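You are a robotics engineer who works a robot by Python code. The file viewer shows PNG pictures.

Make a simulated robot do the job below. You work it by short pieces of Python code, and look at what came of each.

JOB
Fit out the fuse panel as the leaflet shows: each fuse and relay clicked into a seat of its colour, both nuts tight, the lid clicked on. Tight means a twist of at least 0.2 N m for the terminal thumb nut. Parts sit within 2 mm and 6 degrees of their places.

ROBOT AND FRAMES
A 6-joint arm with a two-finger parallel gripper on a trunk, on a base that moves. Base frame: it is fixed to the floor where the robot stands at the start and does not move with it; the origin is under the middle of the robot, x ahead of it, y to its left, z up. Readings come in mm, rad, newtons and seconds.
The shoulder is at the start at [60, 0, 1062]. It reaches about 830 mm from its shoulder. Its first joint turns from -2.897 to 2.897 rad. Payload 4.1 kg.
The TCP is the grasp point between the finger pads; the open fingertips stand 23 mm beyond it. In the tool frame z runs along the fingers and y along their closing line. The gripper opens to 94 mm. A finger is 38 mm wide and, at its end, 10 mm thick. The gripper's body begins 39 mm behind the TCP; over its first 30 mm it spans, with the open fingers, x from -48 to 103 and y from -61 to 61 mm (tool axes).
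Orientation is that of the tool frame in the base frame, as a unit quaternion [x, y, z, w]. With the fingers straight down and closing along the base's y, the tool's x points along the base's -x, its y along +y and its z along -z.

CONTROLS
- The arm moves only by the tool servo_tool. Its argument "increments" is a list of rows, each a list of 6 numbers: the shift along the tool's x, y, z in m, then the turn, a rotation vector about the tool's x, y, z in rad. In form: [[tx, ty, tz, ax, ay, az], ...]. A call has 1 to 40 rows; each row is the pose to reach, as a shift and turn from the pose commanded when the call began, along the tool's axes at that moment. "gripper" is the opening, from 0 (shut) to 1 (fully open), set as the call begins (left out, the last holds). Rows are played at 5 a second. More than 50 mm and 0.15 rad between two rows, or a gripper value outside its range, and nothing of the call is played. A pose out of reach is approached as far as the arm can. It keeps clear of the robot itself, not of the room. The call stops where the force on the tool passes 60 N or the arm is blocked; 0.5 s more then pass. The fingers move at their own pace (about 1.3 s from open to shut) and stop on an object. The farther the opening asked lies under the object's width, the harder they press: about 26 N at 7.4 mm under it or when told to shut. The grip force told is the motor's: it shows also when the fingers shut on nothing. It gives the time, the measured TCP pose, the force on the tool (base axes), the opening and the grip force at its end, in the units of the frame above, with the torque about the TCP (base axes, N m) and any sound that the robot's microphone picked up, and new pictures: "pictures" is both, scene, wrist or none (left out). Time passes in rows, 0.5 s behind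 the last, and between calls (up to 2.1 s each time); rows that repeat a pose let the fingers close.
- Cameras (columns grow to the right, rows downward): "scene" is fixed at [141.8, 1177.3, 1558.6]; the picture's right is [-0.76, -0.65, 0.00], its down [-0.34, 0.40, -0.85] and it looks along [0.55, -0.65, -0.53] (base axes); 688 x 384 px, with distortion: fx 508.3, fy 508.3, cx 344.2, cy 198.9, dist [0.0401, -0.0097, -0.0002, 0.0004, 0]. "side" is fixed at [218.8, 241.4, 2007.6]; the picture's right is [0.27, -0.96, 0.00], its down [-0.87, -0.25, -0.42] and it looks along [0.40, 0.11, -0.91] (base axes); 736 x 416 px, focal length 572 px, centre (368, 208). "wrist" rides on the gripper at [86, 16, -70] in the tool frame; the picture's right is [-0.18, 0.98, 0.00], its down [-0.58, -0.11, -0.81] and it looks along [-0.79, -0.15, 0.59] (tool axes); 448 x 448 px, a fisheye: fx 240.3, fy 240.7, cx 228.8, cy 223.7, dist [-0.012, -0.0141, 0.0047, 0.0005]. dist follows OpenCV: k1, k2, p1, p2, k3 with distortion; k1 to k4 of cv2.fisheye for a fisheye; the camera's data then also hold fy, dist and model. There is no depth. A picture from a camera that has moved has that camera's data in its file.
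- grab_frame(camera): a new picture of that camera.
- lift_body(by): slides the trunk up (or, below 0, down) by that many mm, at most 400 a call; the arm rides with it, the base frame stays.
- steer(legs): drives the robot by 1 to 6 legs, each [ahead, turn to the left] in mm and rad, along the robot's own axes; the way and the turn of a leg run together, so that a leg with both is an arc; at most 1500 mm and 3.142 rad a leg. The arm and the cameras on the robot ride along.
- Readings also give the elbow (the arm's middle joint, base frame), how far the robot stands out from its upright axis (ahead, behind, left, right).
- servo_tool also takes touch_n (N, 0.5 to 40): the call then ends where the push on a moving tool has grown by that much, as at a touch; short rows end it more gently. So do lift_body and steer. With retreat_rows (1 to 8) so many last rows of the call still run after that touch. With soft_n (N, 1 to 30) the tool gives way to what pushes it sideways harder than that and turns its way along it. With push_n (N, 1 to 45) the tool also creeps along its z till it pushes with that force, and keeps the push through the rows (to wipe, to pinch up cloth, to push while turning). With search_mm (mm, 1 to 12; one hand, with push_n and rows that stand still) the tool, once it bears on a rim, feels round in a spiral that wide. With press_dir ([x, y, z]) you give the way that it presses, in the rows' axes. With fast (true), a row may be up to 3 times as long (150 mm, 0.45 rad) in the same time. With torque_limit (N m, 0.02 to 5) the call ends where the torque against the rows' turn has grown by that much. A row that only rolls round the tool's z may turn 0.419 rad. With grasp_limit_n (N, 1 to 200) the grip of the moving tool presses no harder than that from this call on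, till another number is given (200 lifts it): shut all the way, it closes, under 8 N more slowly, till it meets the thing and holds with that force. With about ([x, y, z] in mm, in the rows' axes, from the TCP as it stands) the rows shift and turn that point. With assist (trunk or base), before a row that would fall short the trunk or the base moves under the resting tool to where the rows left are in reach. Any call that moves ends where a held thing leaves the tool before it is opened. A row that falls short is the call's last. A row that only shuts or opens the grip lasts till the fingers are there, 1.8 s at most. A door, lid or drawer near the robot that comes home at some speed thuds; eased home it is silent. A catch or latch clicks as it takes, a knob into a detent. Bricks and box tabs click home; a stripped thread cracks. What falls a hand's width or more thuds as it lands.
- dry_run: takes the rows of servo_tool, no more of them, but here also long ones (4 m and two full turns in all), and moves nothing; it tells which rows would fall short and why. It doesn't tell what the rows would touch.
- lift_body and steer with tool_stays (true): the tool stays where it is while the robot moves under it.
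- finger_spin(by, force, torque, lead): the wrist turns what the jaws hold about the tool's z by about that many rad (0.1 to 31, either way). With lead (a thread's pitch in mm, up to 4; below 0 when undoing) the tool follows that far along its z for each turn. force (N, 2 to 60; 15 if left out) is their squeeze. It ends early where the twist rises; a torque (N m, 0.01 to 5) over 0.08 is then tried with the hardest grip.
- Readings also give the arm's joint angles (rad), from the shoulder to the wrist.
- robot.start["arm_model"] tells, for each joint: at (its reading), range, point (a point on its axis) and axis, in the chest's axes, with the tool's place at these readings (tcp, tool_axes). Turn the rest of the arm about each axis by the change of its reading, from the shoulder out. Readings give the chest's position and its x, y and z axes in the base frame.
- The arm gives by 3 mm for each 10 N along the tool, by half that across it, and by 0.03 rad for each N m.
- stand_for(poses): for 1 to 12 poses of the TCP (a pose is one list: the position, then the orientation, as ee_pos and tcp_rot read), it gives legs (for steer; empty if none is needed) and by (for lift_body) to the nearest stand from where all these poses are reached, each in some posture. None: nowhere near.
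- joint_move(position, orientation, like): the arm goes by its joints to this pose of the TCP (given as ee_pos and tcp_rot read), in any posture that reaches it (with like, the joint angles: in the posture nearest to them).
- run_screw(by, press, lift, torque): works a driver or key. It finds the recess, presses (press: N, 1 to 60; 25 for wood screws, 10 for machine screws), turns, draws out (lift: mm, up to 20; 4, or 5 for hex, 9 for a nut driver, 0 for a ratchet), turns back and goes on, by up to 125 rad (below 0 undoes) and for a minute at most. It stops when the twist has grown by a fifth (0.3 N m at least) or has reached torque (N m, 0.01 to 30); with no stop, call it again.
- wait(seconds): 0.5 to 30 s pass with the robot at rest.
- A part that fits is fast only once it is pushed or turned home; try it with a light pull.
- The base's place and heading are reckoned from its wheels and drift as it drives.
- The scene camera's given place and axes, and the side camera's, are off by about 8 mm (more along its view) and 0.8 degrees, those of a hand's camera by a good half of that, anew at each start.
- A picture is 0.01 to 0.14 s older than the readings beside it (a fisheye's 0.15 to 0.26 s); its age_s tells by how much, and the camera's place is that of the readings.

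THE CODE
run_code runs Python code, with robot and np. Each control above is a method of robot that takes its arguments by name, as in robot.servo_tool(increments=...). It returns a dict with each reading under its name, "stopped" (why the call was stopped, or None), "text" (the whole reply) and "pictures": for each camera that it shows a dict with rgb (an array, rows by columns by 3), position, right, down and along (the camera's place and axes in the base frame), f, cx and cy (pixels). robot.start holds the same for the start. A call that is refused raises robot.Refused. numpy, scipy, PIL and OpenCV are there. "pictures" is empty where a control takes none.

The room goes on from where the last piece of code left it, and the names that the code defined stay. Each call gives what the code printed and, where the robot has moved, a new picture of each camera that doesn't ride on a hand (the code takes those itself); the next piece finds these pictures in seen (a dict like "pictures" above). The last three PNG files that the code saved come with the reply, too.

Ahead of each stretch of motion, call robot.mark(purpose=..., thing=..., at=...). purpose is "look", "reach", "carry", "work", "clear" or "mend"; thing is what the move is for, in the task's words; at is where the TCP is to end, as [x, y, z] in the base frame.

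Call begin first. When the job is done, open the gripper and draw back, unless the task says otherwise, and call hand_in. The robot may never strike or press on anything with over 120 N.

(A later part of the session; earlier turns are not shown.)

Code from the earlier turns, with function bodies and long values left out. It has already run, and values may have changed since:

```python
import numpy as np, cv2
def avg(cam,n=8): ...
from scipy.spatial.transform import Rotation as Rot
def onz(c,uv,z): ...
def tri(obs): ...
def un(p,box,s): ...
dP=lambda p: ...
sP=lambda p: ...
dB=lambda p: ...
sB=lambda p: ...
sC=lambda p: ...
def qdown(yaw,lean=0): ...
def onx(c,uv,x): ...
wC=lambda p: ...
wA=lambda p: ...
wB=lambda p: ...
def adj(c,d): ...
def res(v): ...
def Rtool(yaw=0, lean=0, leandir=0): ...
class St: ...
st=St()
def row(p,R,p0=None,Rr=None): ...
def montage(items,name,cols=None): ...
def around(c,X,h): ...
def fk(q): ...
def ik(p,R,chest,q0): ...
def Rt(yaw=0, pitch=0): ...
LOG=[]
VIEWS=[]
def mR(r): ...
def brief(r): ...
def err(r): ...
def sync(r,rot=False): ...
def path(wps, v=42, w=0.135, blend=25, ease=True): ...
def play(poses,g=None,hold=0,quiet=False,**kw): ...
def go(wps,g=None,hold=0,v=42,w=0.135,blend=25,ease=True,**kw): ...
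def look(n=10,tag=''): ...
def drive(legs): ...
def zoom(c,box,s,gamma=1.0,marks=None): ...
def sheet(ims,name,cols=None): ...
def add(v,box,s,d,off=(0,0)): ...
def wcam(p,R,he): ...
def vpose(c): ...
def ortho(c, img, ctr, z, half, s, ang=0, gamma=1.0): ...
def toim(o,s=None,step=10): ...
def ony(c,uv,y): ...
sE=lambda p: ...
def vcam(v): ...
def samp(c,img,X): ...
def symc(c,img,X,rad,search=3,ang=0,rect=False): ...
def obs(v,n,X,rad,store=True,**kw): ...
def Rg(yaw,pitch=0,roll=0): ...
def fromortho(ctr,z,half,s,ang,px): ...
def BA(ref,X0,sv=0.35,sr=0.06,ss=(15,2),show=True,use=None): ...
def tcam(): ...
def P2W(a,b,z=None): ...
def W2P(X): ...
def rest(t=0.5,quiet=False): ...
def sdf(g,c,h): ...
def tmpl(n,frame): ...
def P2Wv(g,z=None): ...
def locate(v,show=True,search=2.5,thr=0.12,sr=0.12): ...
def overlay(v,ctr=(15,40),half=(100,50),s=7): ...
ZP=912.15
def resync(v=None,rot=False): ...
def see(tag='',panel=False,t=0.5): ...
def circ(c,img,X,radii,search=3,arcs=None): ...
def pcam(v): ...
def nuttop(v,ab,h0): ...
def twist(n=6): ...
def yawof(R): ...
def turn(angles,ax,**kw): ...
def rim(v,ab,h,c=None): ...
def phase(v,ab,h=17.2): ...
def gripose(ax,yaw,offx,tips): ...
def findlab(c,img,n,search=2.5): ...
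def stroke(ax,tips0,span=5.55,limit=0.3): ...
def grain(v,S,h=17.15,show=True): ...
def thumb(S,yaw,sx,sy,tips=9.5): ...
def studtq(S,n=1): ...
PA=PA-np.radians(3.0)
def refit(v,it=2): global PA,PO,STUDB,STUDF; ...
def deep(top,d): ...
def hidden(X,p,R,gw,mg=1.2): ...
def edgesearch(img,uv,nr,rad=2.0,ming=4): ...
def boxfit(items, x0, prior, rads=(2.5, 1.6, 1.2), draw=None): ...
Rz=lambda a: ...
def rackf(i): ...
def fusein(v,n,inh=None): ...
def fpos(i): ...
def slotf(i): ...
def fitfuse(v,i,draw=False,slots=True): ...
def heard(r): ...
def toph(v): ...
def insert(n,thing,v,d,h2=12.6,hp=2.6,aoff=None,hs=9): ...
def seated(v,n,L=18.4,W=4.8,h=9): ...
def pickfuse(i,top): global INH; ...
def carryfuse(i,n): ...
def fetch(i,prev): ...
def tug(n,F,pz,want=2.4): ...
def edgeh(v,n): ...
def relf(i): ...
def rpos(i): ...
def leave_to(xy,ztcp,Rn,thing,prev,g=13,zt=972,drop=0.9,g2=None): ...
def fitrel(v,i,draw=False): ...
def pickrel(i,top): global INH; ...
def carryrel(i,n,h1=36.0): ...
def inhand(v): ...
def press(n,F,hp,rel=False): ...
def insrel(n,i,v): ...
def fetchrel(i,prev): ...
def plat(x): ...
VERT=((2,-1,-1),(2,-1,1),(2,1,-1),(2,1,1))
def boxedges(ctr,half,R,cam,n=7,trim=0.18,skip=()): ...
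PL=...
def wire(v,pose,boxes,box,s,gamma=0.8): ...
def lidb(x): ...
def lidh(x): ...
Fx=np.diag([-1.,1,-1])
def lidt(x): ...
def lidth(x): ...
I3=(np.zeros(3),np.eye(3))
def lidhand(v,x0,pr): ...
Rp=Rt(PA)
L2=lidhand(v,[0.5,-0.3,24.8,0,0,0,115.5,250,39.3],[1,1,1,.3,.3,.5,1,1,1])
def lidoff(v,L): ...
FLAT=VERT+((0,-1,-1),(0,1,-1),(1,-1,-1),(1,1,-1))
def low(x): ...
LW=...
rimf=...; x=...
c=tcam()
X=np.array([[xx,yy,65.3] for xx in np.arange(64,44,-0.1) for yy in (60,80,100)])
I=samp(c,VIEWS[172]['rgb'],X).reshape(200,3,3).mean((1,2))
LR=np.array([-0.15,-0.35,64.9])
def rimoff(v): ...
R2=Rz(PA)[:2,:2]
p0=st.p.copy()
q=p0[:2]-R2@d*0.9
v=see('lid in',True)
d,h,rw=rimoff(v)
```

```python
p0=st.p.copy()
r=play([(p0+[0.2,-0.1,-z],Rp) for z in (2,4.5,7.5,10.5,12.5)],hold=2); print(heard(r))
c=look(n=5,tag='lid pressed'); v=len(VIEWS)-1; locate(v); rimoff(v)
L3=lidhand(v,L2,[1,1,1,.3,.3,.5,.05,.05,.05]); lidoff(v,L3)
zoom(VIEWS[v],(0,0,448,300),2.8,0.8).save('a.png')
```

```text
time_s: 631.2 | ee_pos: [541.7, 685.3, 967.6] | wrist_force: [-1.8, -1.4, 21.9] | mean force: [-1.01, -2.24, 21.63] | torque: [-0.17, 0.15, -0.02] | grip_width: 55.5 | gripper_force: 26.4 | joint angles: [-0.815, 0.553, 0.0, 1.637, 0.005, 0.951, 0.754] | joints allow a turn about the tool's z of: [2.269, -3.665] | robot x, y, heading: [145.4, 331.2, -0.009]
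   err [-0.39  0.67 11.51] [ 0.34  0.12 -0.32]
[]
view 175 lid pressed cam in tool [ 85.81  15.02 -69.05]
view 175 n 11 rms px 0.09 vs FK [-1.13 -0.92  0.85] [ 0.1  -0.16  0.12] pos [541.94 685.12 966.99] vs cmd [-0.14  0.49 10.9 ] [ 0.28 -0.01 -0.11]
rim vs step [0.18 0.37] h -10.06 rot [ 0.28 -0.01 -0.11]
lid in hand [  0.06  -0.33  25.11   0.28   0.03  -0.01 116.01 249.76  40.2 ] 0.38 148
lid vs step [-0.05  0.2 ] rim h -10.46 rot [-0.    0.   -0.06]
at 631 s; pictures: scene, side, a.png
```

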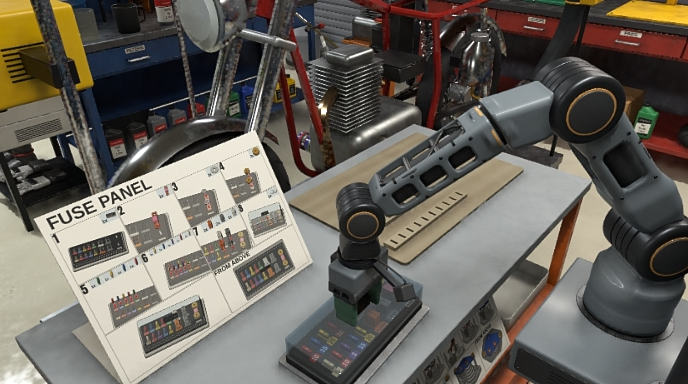

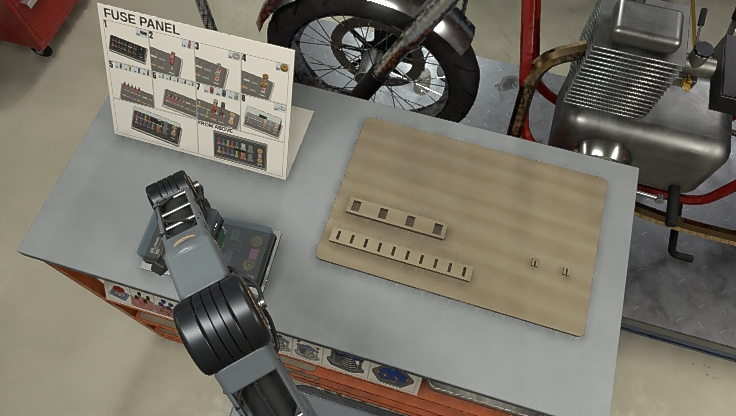

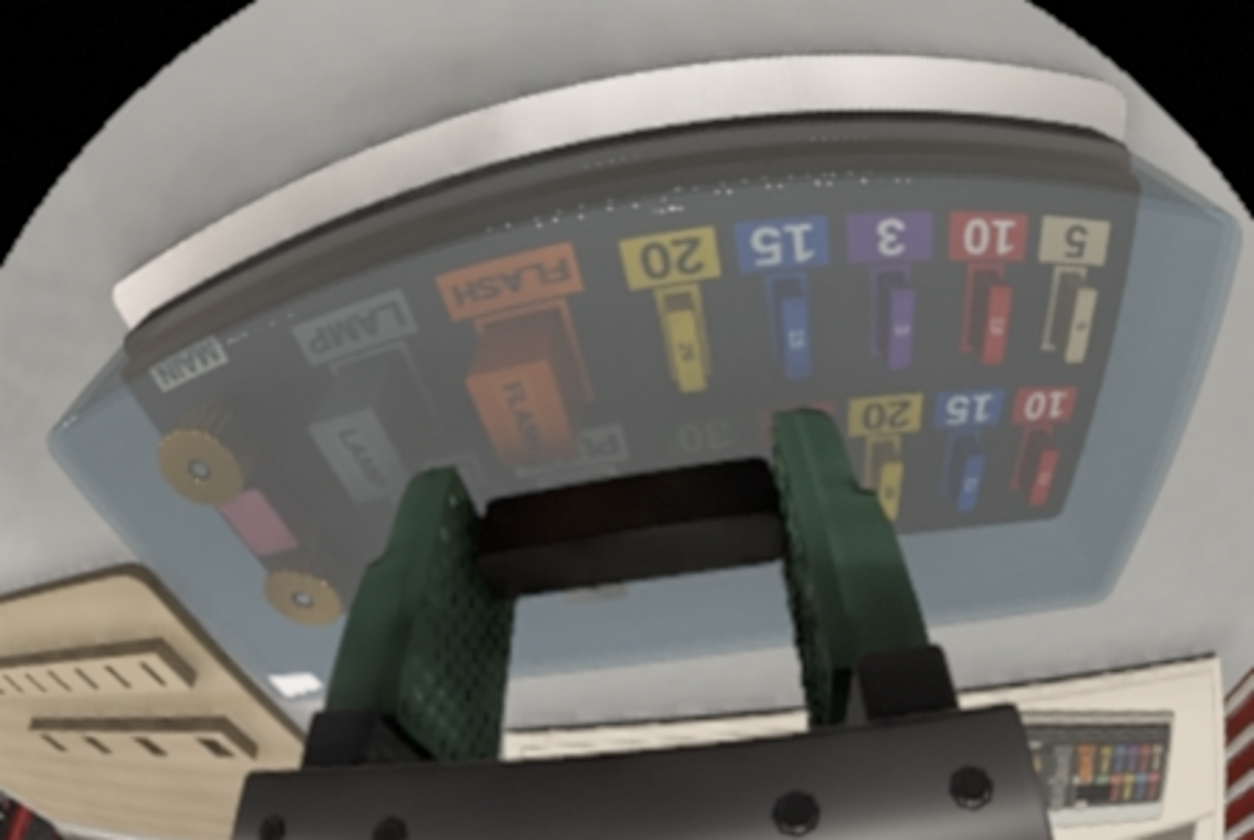

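```python
p0=st.p.copy()
r=play([(p0+[-0.2,-0.3,-z],Rp) for z in (2,4,6,7.5)],hold=2); print(heard(r))
c=look(n=5,tag='lid pressed2'); v=len(VIEWS)-1; locate(v,search=4); rimoff(v)
L3=lidhand(v,L2,[1,1,1,.3,.3,.5,.05,.05,.05]); lidoff(v,L3)
zoom(VIEWS[v],(0,0,448,300),2.8,0.8).save('a.png')
```

```text
time_s: 632.5 | ee_pos: [541.1, 684.8, 963.4] | wrist_force: [1.2, -3.6, 30.2] | mean force: [1.41, -2.87, 30.47] | torque: [-0.39, -0.02, -0.09] | grip_width: 55.8 | gripper_force: 26.0 | joint angles: [-0.817, 0.557, 0.0, 1.639, -0.002, 0.944, 0.759] | joints allow a turn about the tool's z of: [2.269, -3.665] | robot x, y, heading: [145.4, 331.2, -0.009] | heard: snap
   err [-0.79  0.47 14.81] [ 0.11  0.   -0.2 ]
['heard: snap']
view 176 lid pressed2 cam in tool [ 85.88  16.13 -71.17]
view 176 n 11 rms px 0.09 vs FK [-1.09 -1.34  0.47] [ 0.14 -0.18  0.11] pos [542.11 684.79 964.06] vs cmd [ 0.22  0.46 15.47] [ 0.15 -0.31 -0.06]
rim vs step [ 0.67 -0.14] h -12.99 rot [ 0.15 -0.31 -0.06]
lid in hand [ -0.03  -0.26  23.21   0.09   0.36   0.02 116.03 249.75  40.21] 0.43 149
lid vs step [ 0.29 -0.11] rim h -11.51 rot [ 0.04  0.03 -0.02]
at 633 s; pictures: scene, side, a.png
```

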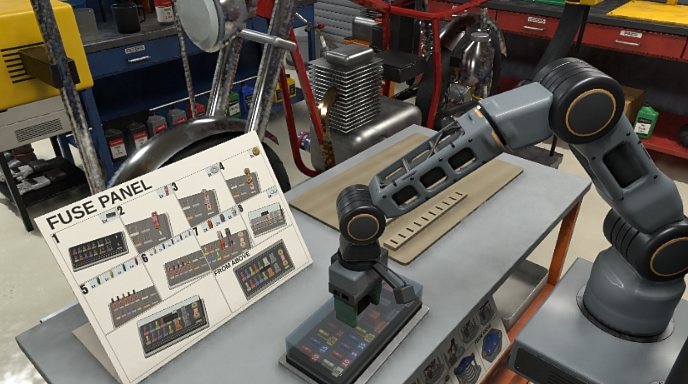

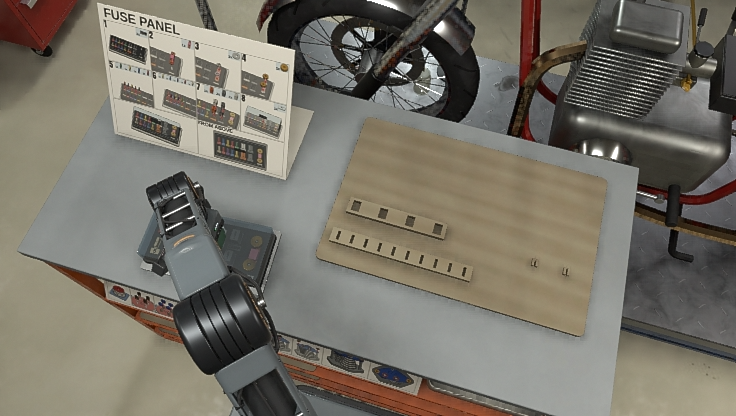

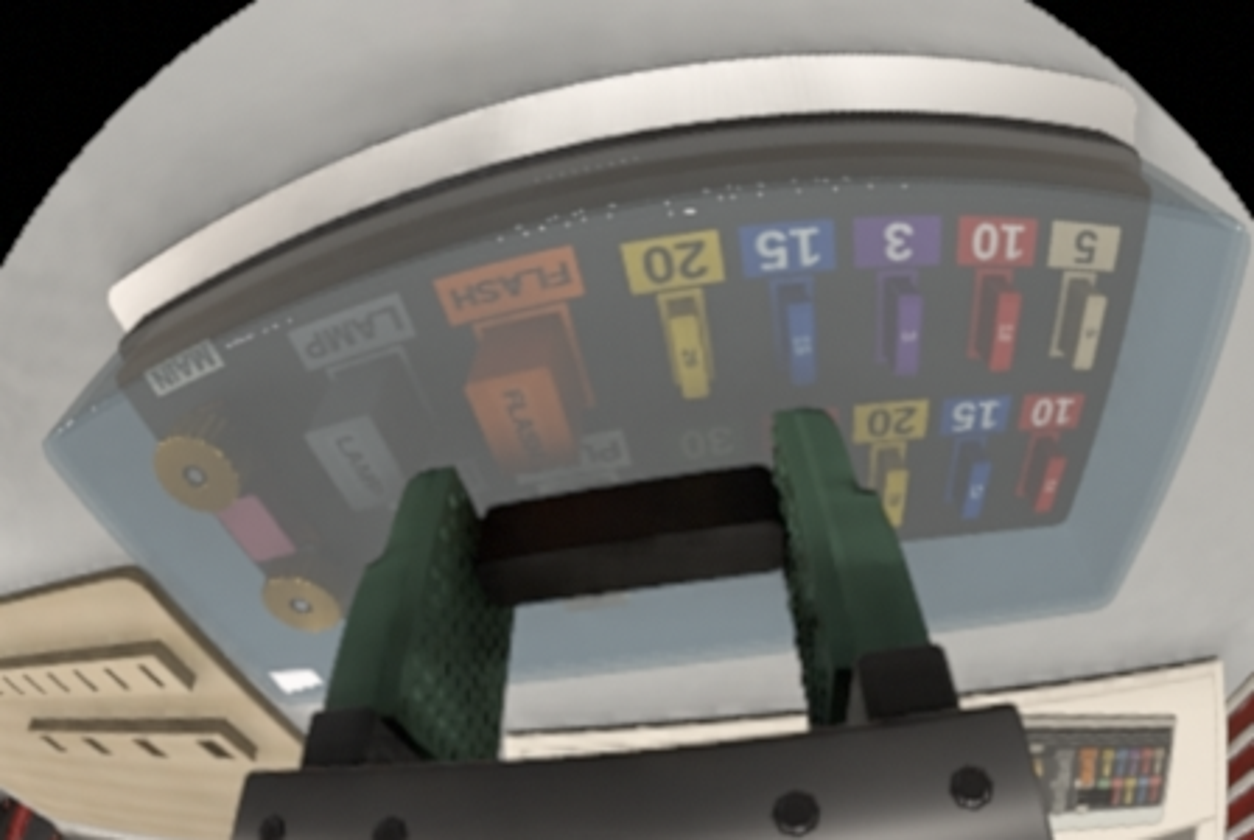

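```python
pz=VIEWS[-1]['pose'][0][2]; pa=VIEWS[-1]['pose'][0].copy()
r=play([(np.r_[st.p[:2]+[0.1,0.3],pz+z],Rp) for z in (-10,-4,0.5,2.6)],hold=2); print(heard(r))
c=look(n=5,tag='lid pull'); v=len(VIEWS)-1; locate(v,search=4); rimoff(v)
L4=lidhand(v,L3,[1,1,1,.3,.3,.5,.05,.05,.05]); lidoff(v,L4); print(VIEWS[v]['pose'][0][2]-pz)
```

```text
time_s: 633.8 | ee_pos: [541.2, 684.8, 963.4] | wrist_force: [1.9, -1.3, -6.7] | mean force: [1.32, -1.61, -7.12] | torque: [0.21, -0.14, 0.11] | grip_width: 55.8 | gripper_force: 26.3 | joint angles: [-0.817, 0.55, 0.0, 1.648, 0.0, 0.942, 0.757] | joints allow a turn about the tool's z of: [2.269, -3.665] | robot x, y, heading: [145.4, 331.2, -0.009]
   err [-0.79  0.17 -3.26] [ 0.11  0.   -0.2 ]
[]
view 177 lid pull cam in tool [ 85.78  16.12 -71.37]
view 177 n 11 rms px 0.09 vs FK [ 0.54 -0.01 -0.25] [ 0.04 -0.16  0.06] pos [542.11 684.83 964.12] vs cmd [ 0.13  0.2  -2.54] [ 0.11 -0.22 -0.06]
rim vs step [ 0.57 -0.14] h -12.93 rot [ 0.11 -0.22 -0.06]
lid in hand [ -0.01  -0.42  23.17   0.03   0.25   0.02 116.06 249.73  40.24] 0.44 149
lid vs step [ 0.24 -0.22] rim h -11.44 rot [ 0.07  0.02 -0.02]
0.05876565038101944
at 634 s; pictures: scene, side
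```

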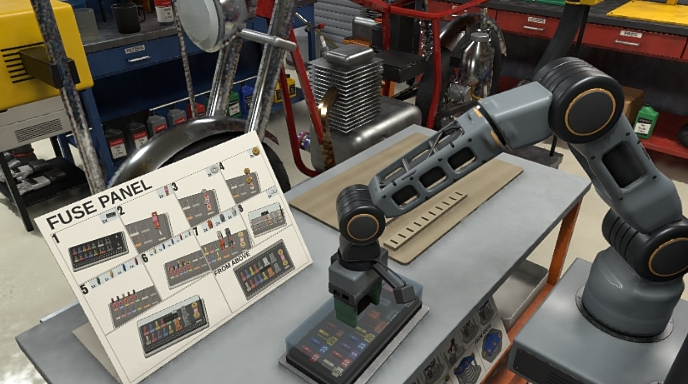

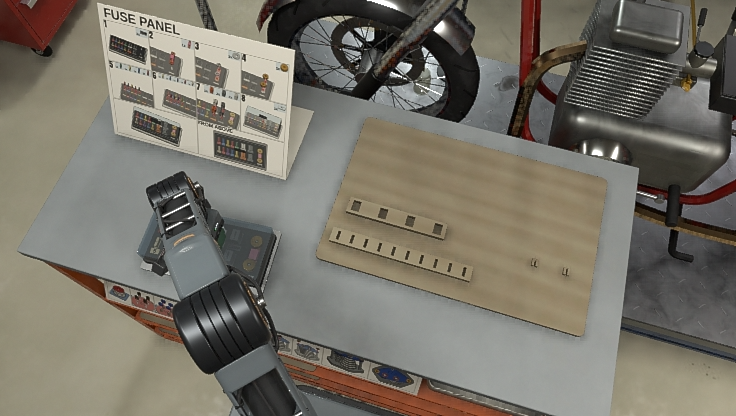

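```python
end=np.array([500.,520,1090])
robot.mark(purpose='clear',thing='lid',at=[float(x) for x in end])
r=play([(st.p-[0,0,1.8],st.R)],g=80,quiet=True); print(r['grip_width'],heard(r))
if r['gripper_force']>3 or r['grip_width']<62: rest(0.5,True)
p0=st.p.copy()
r=go([(p0+[0,0,55],st.R),(end,st.R)],v=36,blend=22); print(heard(r))
v=see('final')
sc=avg('scene',10); sd=avg('side',10)
zoom(sc,(260,250,450,384),6,0.9).save('a.png'); zoom(sd,(125,190,300,310),6.5,0.9).save('b.png'); zoom(VIEWS[v],(0,0,448,448),2.2,0.9).save('c.png')
print([ (r['time_s'],heard(r)) for r in LOG if heard(r)])
```

```text
79.6 []
time_s: 636.8 | ee_pos: [497.6, 519.5, 1087.7] | wrist_force: [-0.2, -0.4, 0.1] | torque: [0.02, 0.0, -0.01] | grip_width: 79.6 | gripper_force: 0.1 | joint angles: [-0.581, -0.024, 0.0, 2.033, 0.002, 1.131, 0.52] | joints allow a turn about the tool's z of: [2.443, -3.491] | robot x, y, heading: [145.4, 331.2, -0.009]
   err [-2.4 -0.5 -2.3] [ 0.11  0.   -0.2 ]
[]
view 178 final cam in tool [ 84.54  16.82 -70.5 ]
FK [ 498.24  521.6  1088.35] vs cmd [-1.76  1.6  -1.65] [ 0.05 -0.08 -0.06] ee [-2.2 -0.1 -2.3] F [-0.21, -0.06, 0.03]
scene noise 0.7310462046336905
side noise 0.7151757470793325
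[(363.5, ['heard: snap']), (382.1, ['heard: snap']), (400.6, ['heard: snap']), (418.4, ['heard: snap']), (435.2, ['heard: snap']), (445.0, ['heard: pop']), (449.2, ['heard: snap']), (467.4, ['heard: snap']), (484.9, ['heard: snap']), (501.3, ['heard: snap']), (519.9, ['heard: snap']), (538.6, ['heard: snap']), (556.7, ['heard: snap']), (575.0, ['heard: snap']), (592.4, ['heard: snap']), (608.5, ['heard: snap']), (632.5, ['heard: snap'])]
at 637 s; pictures: scene, side, a.png, b.png, c.png
```

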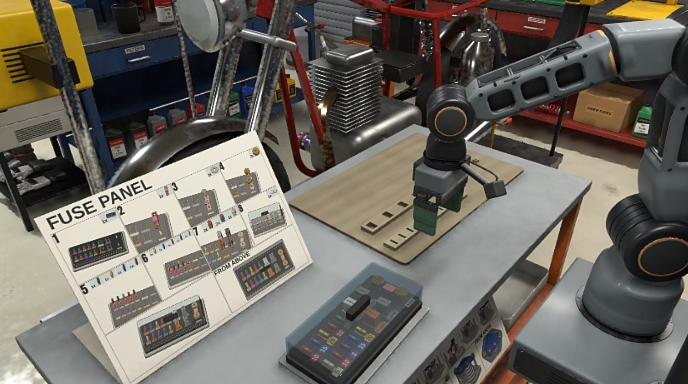

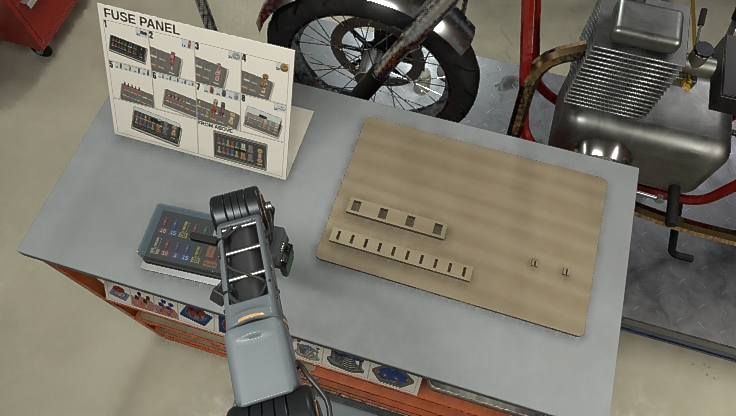

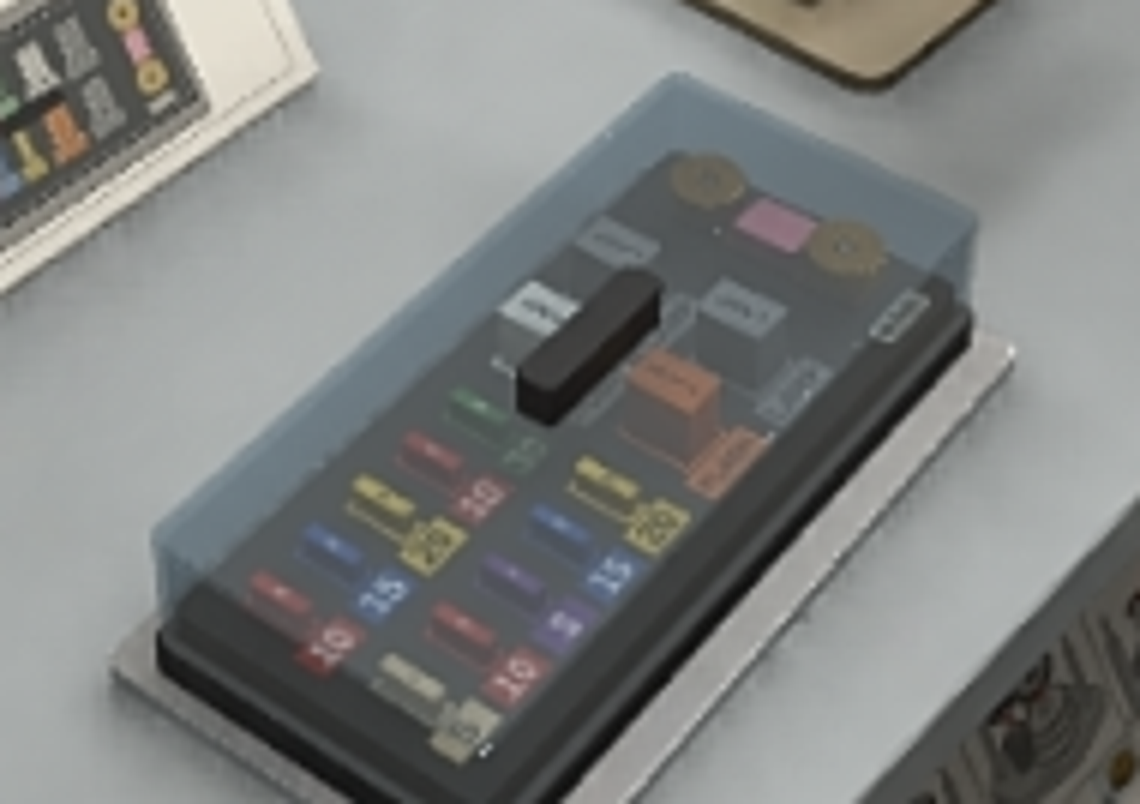

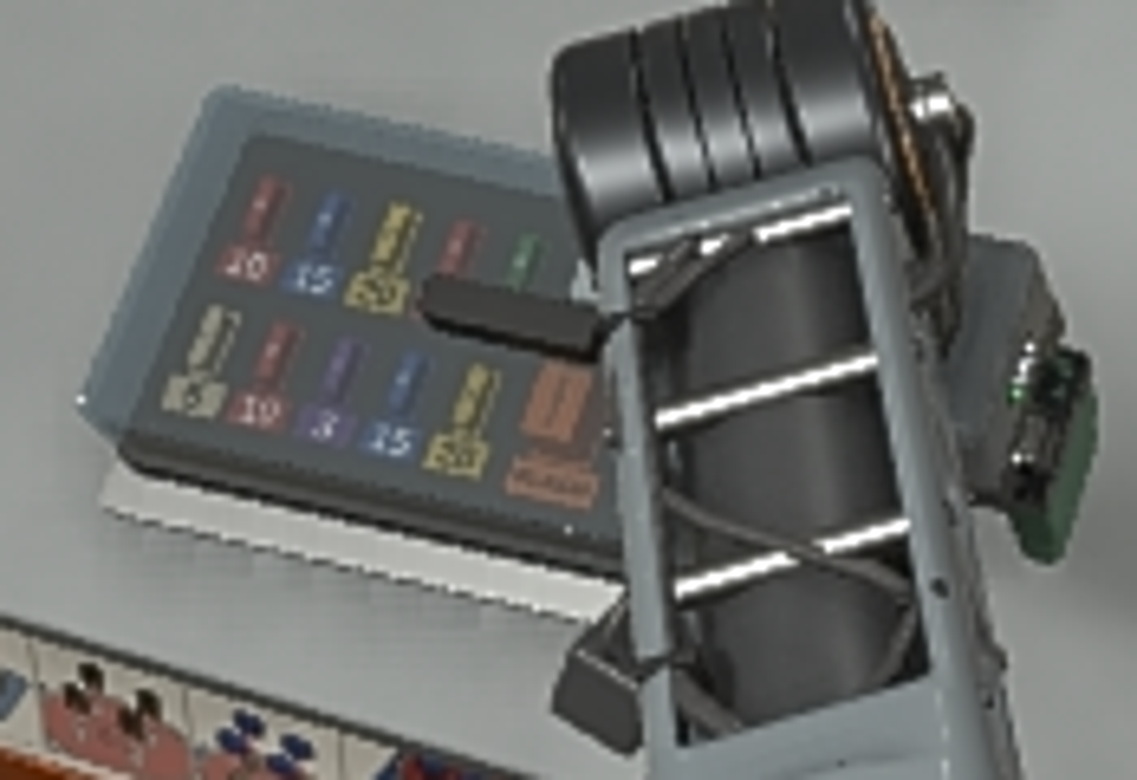

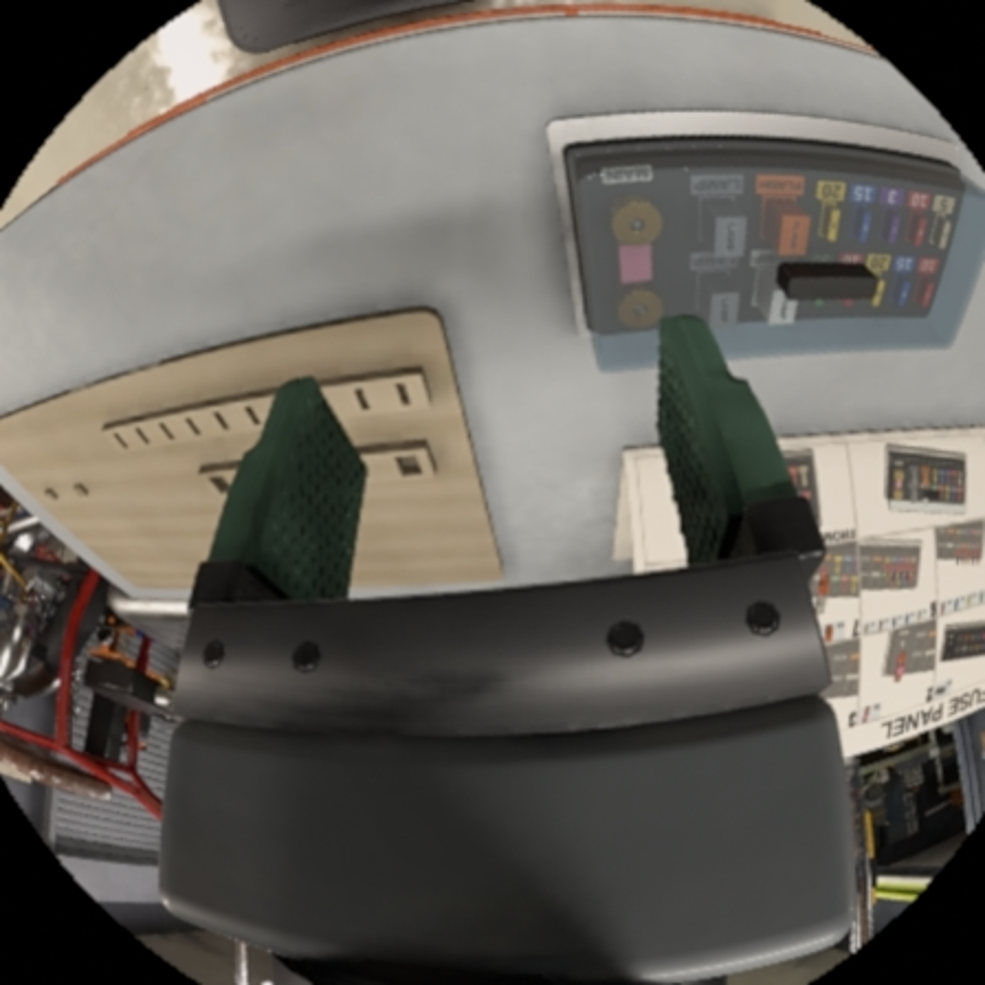

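Request:
hand_in()

```text
Handed in.
```

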